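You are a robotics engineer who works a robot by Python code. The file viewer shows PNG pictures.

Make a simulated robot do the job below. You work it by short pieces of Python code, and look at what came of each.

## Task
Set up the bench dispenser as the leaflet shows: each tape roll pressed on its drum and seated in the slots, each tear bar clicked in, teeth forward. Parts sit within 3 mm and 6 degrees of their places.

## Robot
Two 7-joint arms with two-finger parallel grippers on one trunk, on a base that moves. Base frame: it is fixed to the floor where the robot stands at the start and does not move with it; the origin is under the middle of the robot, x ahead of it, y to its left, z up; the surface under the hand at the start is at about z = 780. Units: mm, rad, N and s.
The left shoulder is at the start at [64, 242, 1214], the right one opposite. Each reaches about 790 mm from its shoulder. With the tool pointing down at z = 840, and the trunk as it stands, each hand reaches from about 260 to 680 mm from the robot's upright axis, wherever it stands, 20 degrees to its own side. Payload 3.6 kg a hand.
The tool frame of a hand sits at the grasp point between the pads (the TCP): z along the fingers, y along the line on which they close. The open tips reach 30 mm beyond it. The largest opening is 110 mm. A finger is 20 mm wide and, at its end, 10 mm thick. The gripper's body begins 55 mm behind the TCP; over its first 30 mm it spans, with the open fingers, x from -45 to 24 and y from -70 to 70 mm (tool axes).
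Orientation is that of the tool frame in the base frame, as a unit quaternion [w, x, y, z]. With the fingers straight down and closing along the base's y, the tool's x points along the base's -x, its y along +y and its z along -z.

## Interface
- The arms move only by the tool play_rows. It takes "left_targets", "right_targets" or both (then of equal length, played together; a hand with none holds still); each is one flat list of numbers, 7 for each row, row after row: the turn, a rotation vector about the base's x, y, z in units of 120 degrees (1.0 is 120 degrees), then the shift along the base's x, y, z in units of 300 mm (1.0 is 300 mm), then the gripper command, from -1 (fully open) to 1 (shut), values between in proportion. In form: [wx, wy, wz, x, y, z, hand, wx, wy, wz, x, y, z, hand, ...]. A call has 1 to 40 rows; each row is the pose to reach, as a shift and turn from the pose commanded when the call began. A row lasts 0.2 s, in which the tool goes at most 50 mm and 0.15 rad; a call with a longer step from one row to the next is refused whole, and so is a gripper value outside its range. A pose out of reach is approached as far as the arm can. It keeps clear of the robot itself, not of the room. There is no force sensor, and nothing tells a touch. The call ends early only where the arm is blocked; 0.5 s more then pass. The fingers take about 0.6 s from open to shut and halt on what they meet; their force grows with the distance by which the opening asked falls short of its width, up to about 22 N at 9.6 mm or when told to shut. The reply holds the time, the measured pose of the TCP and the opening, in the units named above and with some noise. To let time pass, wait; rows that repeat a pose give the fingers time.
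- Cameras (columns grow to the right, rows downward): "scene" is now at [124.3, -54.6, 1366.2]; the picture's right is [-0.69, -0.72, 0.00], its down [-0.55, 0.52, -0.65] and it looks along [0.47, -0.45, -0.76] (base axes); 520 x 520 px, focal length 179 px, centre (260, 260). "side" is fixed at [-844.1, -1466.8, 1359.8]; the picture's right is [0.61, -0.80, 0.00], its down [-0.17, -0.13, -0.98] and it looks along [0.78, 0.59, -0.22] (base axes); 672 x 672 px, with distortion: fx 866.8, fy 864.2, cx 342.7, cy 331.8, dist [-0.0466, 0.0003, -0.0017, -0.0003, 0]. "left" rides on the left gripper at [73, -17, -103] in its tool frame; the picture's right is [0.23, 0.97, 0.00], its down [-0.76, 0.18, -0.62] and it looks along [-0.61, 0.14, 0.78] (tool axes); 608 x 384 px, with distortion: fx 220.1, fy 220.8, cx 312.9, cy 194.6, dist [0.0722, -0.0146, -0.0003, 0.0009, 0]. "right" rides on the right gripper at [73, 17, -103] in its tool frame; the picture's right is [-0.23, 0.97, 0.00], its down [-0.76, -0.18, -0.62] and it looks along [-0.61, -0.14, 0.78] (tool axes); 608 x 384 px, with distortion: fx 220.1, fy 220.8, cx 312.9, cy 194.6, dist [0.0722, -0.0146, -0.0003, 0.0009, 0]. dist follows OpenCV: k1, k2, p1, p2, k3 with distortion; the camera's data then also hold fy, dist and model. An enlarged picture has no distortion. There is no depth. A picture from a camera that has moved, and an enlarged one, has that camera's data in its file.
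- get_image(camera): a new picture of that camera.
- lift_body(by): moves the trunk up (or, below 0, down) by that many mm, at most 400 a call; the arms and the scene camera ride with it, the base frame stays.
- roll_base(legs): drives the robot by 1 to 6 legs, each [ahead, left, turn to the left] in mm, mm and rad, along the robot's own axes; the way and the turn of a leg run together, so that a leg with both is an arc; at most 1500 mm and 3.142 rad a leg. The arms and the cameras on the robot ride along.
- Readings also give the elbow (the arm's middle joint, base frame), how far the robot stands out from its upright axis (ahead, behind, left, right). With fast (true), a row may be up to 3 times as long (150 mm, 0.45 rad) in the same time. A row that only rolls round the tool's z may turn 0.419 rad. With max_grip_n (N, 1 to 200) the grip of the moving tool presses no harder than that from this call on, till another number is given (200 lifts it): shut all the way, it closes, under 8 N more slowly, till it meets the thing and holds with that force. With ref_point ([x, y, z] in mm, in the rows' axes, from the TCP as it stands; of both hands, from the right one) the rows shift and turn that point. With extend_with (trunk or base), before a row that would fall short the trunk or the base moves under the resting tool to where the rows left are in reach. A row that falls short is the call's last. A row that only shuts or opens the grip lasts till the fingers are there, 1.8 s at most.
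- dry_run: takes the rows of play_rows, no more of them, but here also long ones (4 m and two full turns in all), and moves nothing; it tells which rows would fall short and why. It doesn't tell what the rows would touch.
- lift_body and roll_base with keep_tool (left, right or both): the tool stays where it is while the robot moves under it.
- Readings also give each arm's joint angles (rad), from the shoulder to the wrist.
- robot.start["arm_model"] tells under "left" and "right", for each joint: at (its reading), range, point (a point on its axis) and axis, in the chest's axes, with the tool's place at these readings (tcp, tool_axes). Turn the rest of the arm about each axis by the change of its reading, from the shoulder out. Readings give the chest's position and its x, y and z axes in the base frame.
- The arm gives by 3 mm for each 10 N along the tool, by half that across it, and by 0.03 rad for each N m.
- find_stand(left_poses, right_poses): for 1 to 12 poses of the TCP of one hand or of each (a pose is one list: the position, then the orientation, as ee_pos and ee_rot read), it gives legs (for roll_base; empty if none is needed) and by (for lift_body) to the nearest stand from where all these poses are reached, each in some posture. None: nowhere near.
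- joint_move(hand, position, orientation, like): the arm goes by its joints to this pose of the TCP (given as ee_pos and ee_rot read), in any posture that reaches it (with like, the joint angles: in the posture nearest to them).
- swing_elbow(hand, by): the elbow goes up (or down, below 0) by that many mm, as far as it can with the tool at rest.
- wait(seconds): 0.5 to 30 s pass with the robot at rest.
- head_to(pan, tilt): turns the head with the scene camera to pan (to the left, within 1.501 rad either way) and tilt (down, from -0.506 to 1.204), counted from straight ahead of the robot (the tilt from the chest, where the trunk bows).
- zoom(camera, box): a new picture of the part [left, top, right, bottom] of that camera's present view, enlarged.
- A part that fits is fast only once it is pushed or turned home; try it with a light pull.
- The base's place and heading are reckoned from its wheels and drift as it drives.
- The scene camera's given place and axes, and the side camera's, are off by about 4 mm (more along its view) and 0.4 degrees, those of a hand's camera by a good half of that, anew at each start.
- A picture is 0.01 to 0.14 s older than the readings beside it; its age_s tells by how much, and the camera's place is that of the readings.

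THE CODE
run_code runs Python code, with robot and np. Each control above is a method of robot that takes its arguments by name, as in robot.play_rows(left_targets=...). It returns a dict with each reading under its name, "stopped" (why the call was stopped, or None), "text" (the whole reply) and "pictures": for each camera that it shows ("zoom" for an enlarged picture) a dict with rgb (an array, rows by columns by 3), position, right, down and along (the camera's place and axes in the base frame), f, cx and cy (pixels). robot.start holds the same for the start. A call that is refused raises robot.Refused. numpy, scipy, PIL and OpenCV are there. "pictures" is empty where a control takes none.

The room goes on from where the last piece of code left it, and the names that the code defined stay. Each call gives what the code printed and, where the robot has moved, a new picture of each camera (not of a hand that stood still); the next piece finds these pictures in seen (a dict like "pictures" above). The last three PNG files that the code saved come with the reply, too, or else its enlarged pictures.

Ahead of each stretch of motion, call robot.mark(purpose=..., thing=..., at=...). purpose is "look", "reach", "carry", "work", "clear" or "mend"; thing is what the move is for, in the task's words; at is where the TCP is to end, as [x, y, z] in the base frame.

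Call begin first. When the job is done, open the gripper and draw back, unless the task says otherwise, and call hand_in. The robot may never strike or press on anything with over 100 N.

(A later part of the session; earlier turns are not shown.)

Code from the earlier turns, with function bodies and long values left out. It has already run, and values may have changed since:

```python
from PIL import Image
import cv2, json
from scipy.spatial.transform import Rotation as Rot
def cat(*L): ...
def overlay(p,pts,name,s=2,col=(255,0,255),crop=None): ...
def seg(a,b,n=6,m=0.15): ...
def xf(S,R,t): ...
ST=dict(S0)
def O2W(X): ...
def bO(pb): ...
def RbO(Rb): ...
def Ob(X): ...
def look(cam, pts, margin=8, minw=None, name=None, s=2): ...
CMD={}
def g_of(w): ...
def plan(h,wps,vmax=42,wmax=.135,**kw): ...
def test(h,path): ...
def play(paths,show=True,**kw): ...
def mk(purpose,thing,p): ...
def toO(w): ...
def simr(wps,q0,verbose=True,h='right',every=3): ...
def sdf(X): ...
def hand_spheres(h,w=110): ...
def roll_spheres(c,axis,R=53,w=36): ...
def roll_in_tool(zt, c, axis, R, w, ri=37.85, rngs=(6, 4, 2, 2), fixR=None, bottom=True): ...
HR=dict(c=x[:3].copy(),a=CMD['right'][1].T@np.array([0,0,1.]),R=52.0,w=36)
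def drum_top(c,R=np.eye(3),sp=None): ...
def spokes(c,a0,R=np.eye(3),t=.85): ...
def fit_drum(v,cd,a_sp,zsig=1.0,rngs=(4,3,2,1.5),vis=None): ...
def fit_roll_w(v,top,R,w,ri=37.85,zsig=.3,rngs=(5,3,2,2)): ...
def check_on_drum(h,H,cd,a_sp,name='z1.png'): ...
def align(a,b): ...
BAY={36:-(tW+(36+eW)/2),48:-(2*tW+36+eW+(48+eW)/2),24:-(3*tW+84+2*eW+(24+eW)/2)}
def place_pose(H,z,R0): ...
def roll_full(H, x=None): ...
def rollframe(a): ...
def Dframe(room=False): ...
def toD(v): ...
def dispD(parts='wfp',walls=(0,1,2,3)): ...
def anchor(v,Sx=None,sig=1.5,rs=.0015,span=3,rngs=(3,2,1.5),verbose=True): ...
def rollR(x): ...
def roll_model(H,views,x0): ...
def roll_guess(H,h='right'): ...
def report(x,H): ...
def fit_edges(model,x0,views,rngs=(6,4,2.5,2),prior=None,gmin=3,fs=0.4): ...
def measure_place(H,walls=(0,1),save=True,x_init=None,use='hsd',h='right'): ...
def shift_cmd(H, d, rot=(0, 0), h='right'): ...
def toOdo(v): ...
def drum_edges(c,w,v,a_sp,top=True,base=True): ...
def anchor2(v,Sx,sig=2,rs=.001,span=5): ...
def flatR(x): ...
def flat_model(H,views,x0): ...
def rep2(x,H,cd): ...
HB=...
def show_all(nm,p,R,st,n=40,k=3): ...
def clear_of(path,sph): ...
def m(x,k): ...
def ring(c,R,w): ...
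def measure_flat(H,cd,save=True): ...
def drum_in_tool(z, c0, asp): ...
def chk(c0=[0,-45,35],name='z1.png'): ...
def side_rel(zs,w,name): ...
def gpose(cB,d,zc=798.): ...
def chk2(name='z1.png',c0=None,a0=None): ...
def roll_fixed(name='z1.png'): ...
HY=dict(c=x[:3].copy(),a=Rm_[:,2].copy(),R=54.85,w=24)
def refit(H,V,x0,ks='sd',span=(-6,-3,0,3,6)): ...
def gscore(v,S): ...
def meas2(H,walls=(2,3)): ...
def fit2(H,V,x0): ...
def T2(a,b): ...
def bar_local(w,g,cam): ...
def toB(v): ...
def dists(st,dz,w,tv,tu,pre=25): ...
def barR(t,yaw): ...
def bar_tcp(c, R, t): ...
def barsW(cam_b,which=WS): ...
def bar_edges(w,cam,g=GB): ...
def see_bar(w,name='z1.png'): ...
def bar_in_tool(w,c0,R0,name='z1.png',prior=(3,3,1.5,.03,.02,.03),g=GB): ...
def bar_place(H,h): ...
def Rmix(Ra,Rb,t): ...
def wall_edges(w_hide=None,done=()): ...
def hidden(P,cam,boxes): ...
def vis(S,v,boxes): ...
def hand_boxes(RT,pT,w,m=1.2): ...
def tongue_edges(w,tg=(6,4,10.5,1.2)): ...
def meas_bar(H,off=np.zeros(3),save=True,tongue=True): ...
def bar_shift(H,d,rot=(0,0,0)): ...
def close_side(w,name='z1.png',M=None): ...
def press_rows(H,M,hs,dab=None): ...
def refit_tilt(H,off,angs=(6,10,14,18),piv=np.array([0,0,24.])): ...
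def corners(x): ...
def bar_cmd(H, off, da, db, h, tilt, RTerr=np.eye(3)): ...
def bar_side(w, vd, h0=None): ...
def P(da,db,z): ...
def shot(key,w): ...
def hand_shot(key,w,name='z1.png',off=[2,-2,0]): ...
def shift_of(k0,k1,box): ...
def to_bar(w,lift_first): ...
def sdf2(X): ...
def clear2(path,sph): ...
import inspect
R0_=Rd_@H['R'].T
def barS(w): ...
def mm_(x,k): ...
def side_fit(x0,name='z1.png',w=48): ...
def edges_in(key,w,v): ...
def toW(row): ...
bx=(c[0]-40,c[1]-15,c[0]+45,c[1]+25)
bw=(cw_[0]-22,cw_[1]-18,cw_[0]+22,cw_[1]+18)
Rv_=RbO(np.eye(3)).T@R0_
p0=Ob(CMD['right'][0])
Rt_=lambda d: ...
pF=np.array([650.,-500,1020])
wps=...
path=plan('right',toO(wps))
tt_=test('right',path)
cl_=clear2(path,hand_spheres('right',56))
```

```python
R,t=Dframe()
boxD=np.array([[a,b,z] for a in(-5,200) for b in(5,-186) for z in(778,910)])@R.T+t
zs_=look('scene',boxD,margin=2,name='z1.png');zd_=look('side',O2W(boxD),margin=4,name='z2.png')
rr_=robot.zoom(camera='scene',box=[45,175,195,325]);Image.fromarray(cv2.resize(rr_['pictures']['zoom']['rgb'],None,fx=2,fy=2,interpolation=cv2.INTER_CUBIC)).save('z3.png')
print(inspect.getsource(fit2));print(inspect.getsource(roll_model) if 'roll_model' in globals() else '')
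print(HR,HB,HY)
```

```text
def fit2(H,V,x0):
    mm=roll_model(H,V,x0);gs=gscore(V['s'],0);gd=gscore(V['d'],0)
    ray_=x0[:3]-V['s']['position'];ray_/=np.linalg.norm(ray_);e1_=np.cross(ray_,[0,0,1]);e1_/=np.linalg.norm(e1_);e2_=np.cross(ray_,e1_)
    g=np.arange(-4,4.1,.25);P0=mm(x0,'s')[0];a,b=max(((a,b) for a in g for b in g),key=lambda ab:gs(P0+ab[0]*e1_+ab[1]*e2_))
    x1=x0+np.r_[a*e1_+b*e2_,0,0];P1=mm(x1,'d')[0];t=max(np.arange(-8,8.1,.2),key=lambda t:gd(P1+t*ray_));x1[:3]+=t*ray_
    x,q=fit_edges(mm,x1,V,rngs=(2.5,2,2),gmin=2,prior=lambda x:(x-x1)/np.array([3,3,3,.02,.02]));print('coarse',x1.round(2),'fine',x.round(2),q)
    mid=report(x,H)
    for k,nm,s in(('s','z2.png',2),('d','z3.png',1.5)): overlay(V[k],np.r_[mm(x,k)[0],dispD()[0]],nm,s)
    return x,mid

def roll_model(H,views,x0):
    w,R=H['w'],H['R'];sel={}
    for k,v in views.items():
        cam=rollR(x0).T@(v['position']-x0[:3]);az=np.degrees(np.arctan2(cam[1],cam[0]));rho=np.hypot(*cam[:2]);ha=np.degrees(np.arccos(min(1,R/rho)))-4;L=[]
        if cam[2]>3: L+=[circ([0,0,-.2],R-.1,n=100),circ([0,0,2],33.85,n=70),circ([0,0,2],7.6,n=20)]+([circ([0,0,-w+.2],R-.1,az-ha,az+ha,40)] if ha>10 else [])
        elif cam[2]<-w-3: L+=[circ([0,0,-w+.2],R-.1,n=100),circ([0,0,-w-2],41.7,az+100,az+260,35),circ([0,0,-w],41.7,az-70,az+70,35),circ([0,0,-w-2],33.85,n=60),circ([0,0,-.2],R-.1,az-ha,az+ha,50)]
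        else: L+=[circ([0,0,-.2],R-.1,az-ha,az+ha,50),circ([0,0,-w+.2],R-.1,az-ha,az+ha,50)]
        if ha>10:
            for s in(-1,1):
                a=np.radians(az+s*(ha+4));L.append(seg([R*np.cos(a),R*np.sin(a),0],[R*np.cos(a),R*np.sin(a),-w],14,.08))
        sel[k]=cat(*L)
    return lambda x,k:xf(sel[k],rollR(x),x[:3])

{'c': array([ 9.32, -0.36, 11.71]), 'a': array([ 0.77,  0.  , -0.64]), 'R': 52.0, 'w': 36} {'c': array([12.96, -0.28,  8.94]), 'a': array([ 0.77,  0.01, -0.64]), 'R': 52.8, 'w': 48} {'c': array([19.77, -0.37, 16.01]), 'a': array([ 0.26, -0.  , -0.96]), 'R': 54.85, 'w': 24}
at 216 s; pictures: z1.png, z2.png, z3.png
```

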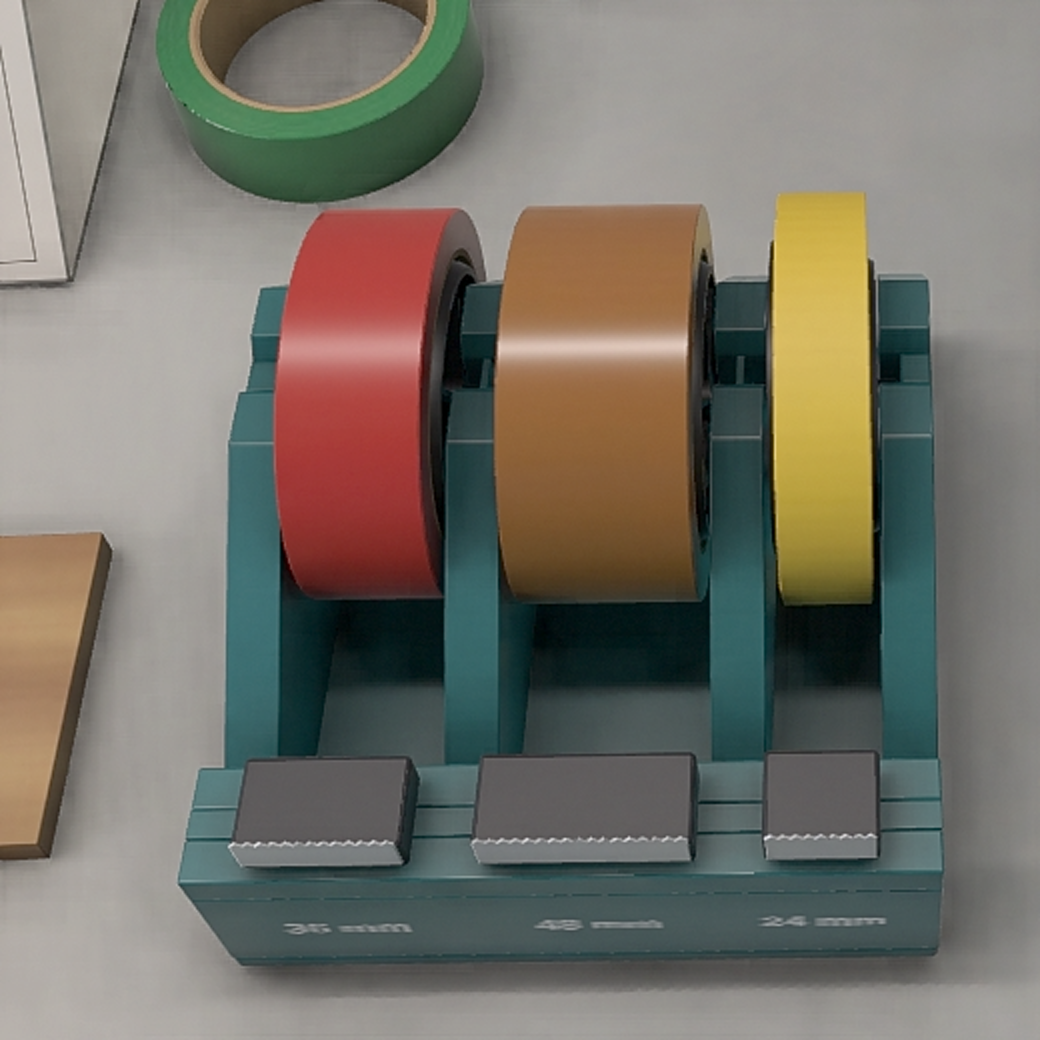

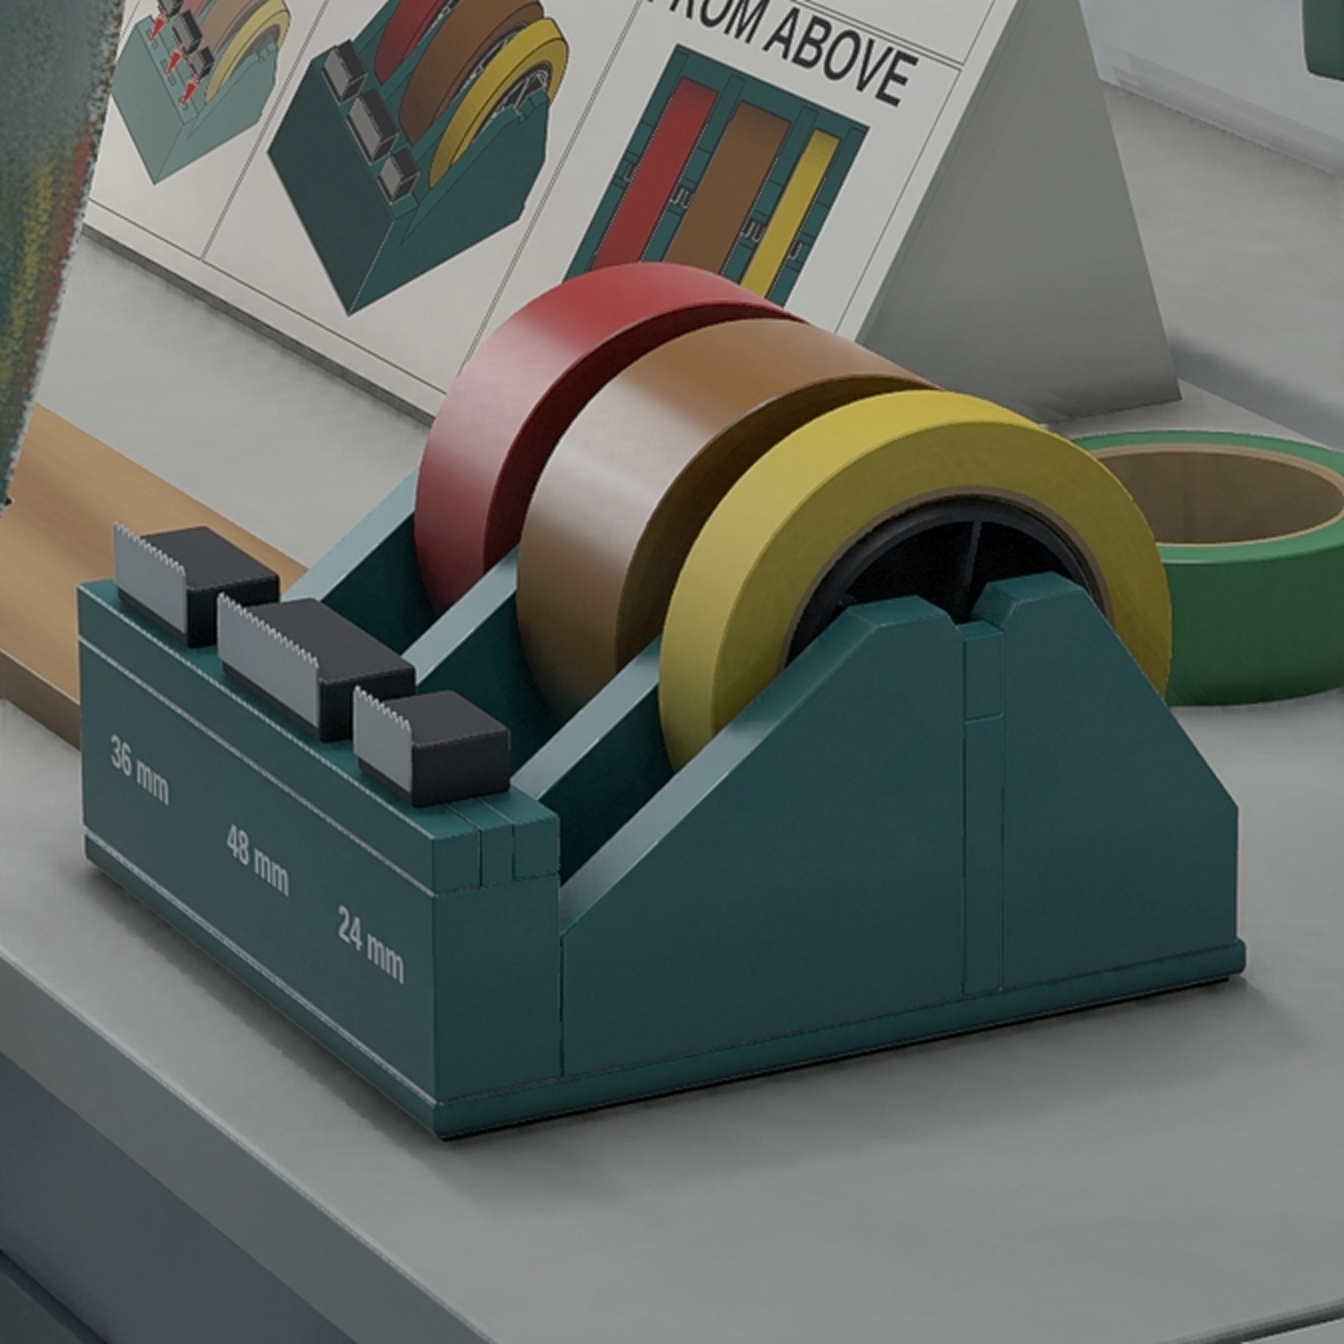

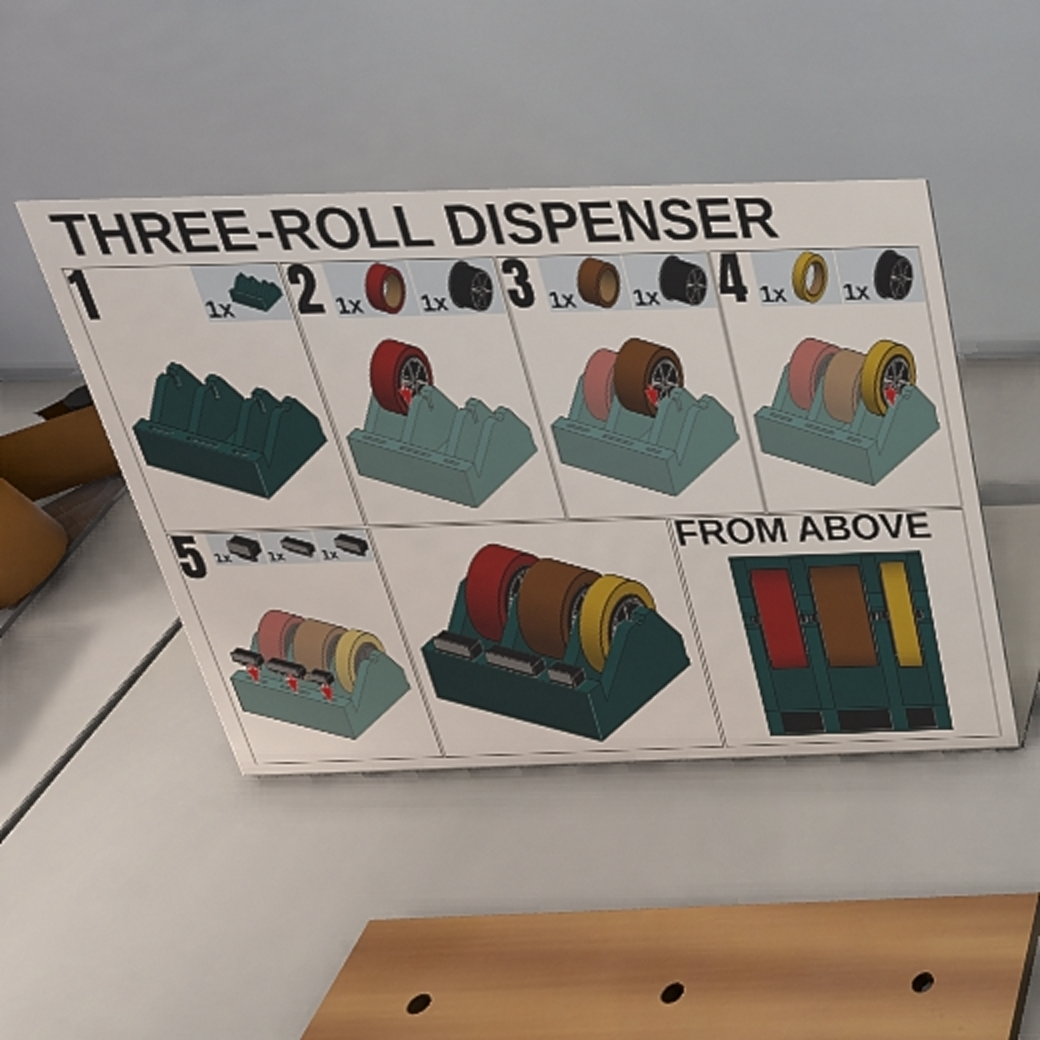

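```python
V={'s':anchor(zs_),'d':anchor(zd_)}
im_pts={'s':[],'d':[]}
for w,Rr in((36,52.),(48,52.8),(24,54.85)):
    c0=np.array([125.1,BAY[w],852.2]);S={}
    for k,v in V.items():
        cam=v['position']-c0;az=np.arctan2(cam[2],cam[0]);ha=np.arccos(Rr/np.hypot(cam[0],cam[2]))
        def arc(b,a0,a1,n=40):
            th=np.linspace(a0,a1,n);return (np.c_[Rr*np.cos(th),np.full(n,b),Rr*np.sin(th)],np.c_[-np.sin(th),np.zeros(n),np.cos(th)])
        if k=='s':
            L=[arc(b,az-ha+.1,az+ha-.1) for b in(-w/2,w/2)]+[seg([Rr*np.cos(a_),-w/2,Rr*np.sin(a_)],[Rr*np.cos(a_),w/2,Rr*np.sin(a_)],14,.08) for a_ in(az-ha,az+ha)]
        else: L=[arc(b,np.radians(85),np.radians(175)) for b in(-w/2,w/2)]
        S[k]=cat(*L)
    m=lambda x,k:xf(S[k],Rot.from_rotvec([x[3],0,x[4]]).as_matrix(),c0+x[:3])
    x,q=fit_edges(m,np.zeros(5),V,rngs=(4,3,2,2),gmin=2,prior=lambda x:x/np.array([5,5,5,.1,.1]))
    print('roll',w,'off mm',x[:3].round(1),'deg',np.degrees(x[3:]).round(1),np.round(q,2))
    for k in V: im_pts[k].append(m(x,k)[0])
    L=(w+3.1)/2;cb=np.array([13.65,BAY[w],845.]);Sb={'s':cat(seg([10.7,-L,13],[10.7,L,13],16,.06),seg([-8,-L,13],[10.7,-L,13],10,.08),seg([-8,L,13],[10.7,L,13],10,.08)),
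        'd':cat(seg([-10.7,-L,0],[10.7,-L,0],10,.1),seg([10.7,-L,0],[10.7,-L,13],6),seg([-8,-L,13],[10.7,-L,13],10,.08),seg([10.7,-L,13],[10.7,L,13],10,.1),seg([-11.2,-L,3],[-11.2,-L,14],8,.1),seg([-11.2,L,3],[-11.2,L,14],8,.1))}
    m2=lambda x,k:xf(Sb[k],Rot.from_rotvec(x[3:]).as_matrix(),cb+x[:3])
    x,q=fit_edges(m2,np.zeros(6),V,rngs=(3,2,2),gmin=2,prior=lambda x:x/np.array([3,3,3,.06,.06,.06]))
    print('bar ',w,'off mm',x[:3].round(1),'deg',np.degrees(x[3:]).round(1),np.round(q,2))
    for k in V: im_pts[k].append(m2(x,k)[0])
overlay(V['s'],np.vstack(im_pts['s']),'z1.png',2);overlay(V['d'],np.vstack(im_pts['d']),'z2.png',1.5);
```

```text
anchor s [-0.56 -0.18  0.3 ] [ 0.01 -0.02 -0.02] (np.float64(0.00992961192214649), np.float64(0.9843444227005871), 1022)
anchor d [ 0.88 -1.84  0.89] [-0.08 -0.11  0.1 ] (np.float64(0.05589209777016386), np.float64(0.9918946301925026), 987)
roll 36 off mm [ 0.1 -0.4 -0.1] deg [0.3 0.2] [  0.     0.95 862.  ]
bar  36 off mm [0.6 0.  0.2] deg [-0.6 -0.3  0. ] [  0.01   0.99 932.  ]
roll 48 off mm [-0.6  0.3  0. ] deg [-0.3 -0.1] [  0.01   0.95 871.  ]
bar  48 off mm [ 0.5 -0.2 -0.8] deg [-2.4 -0.6  0.3] [  0.02   0.99 931.  ]
roll 24 off mm [ 0.4 -0.4  0.3] deg [0.2 0.6] [  0.01   0.97 871.  ]
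bar  24 off mm [ 0.4 -0.4 -0. ] deg [-2.2  0.3  1.1] [  0.01   0.98 938.  ]
at 216 s; pictures: z1.png, z2.png
```

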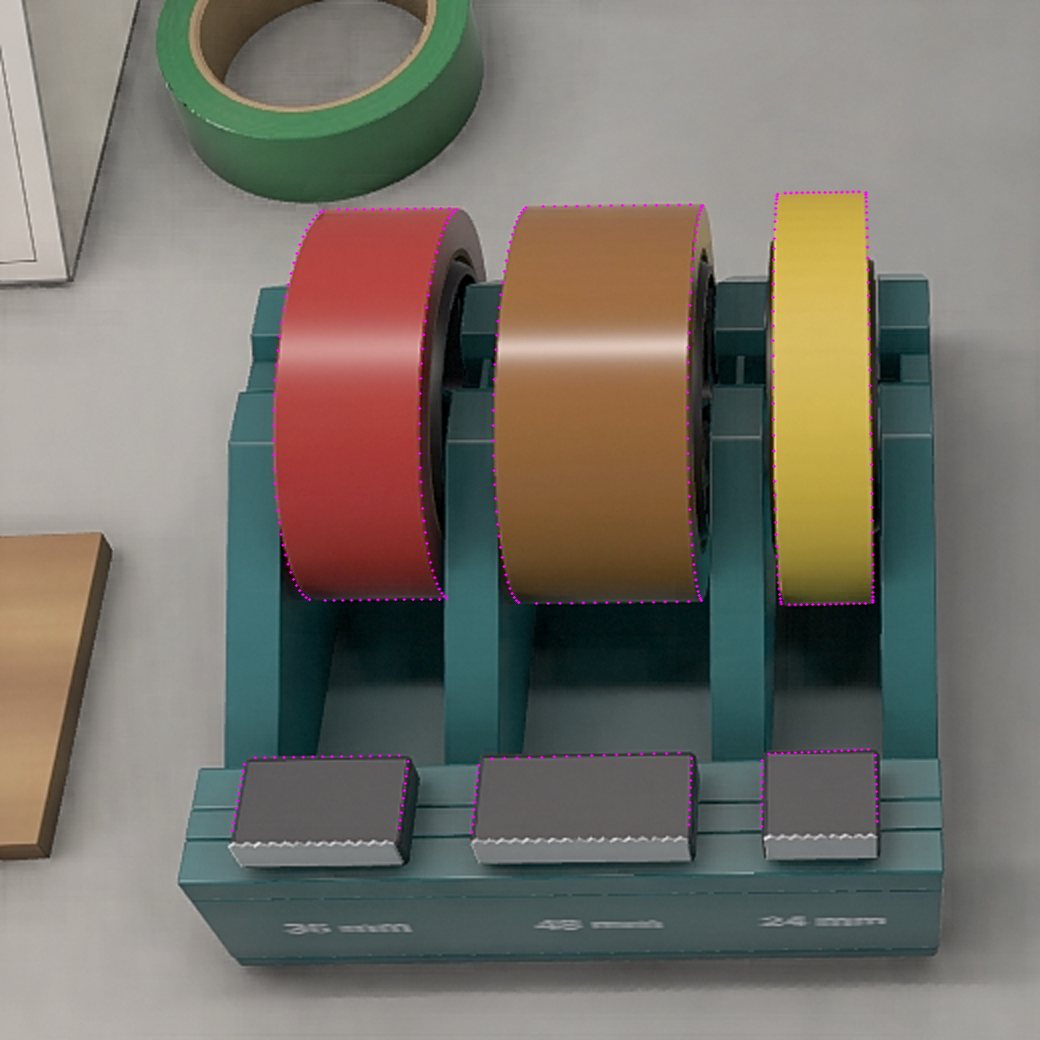

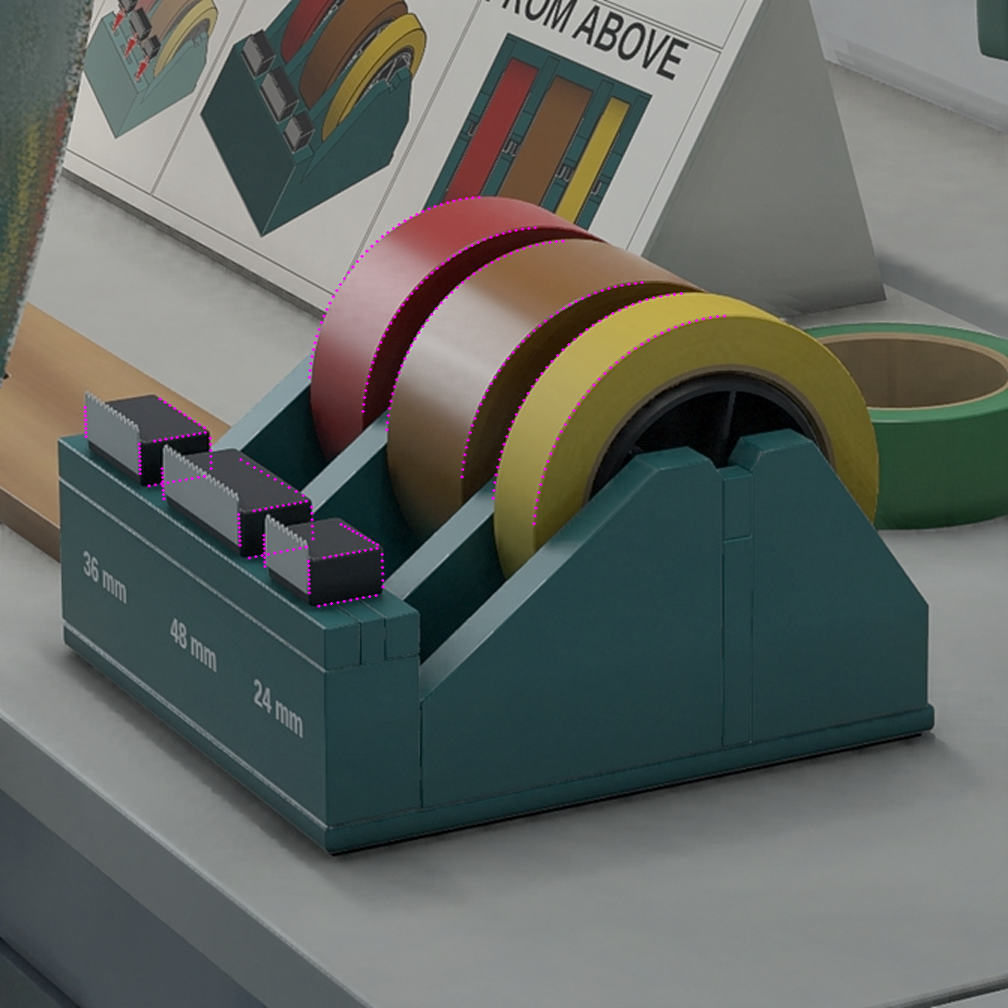

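Request:
hand_in()

```text
Handed in.
```

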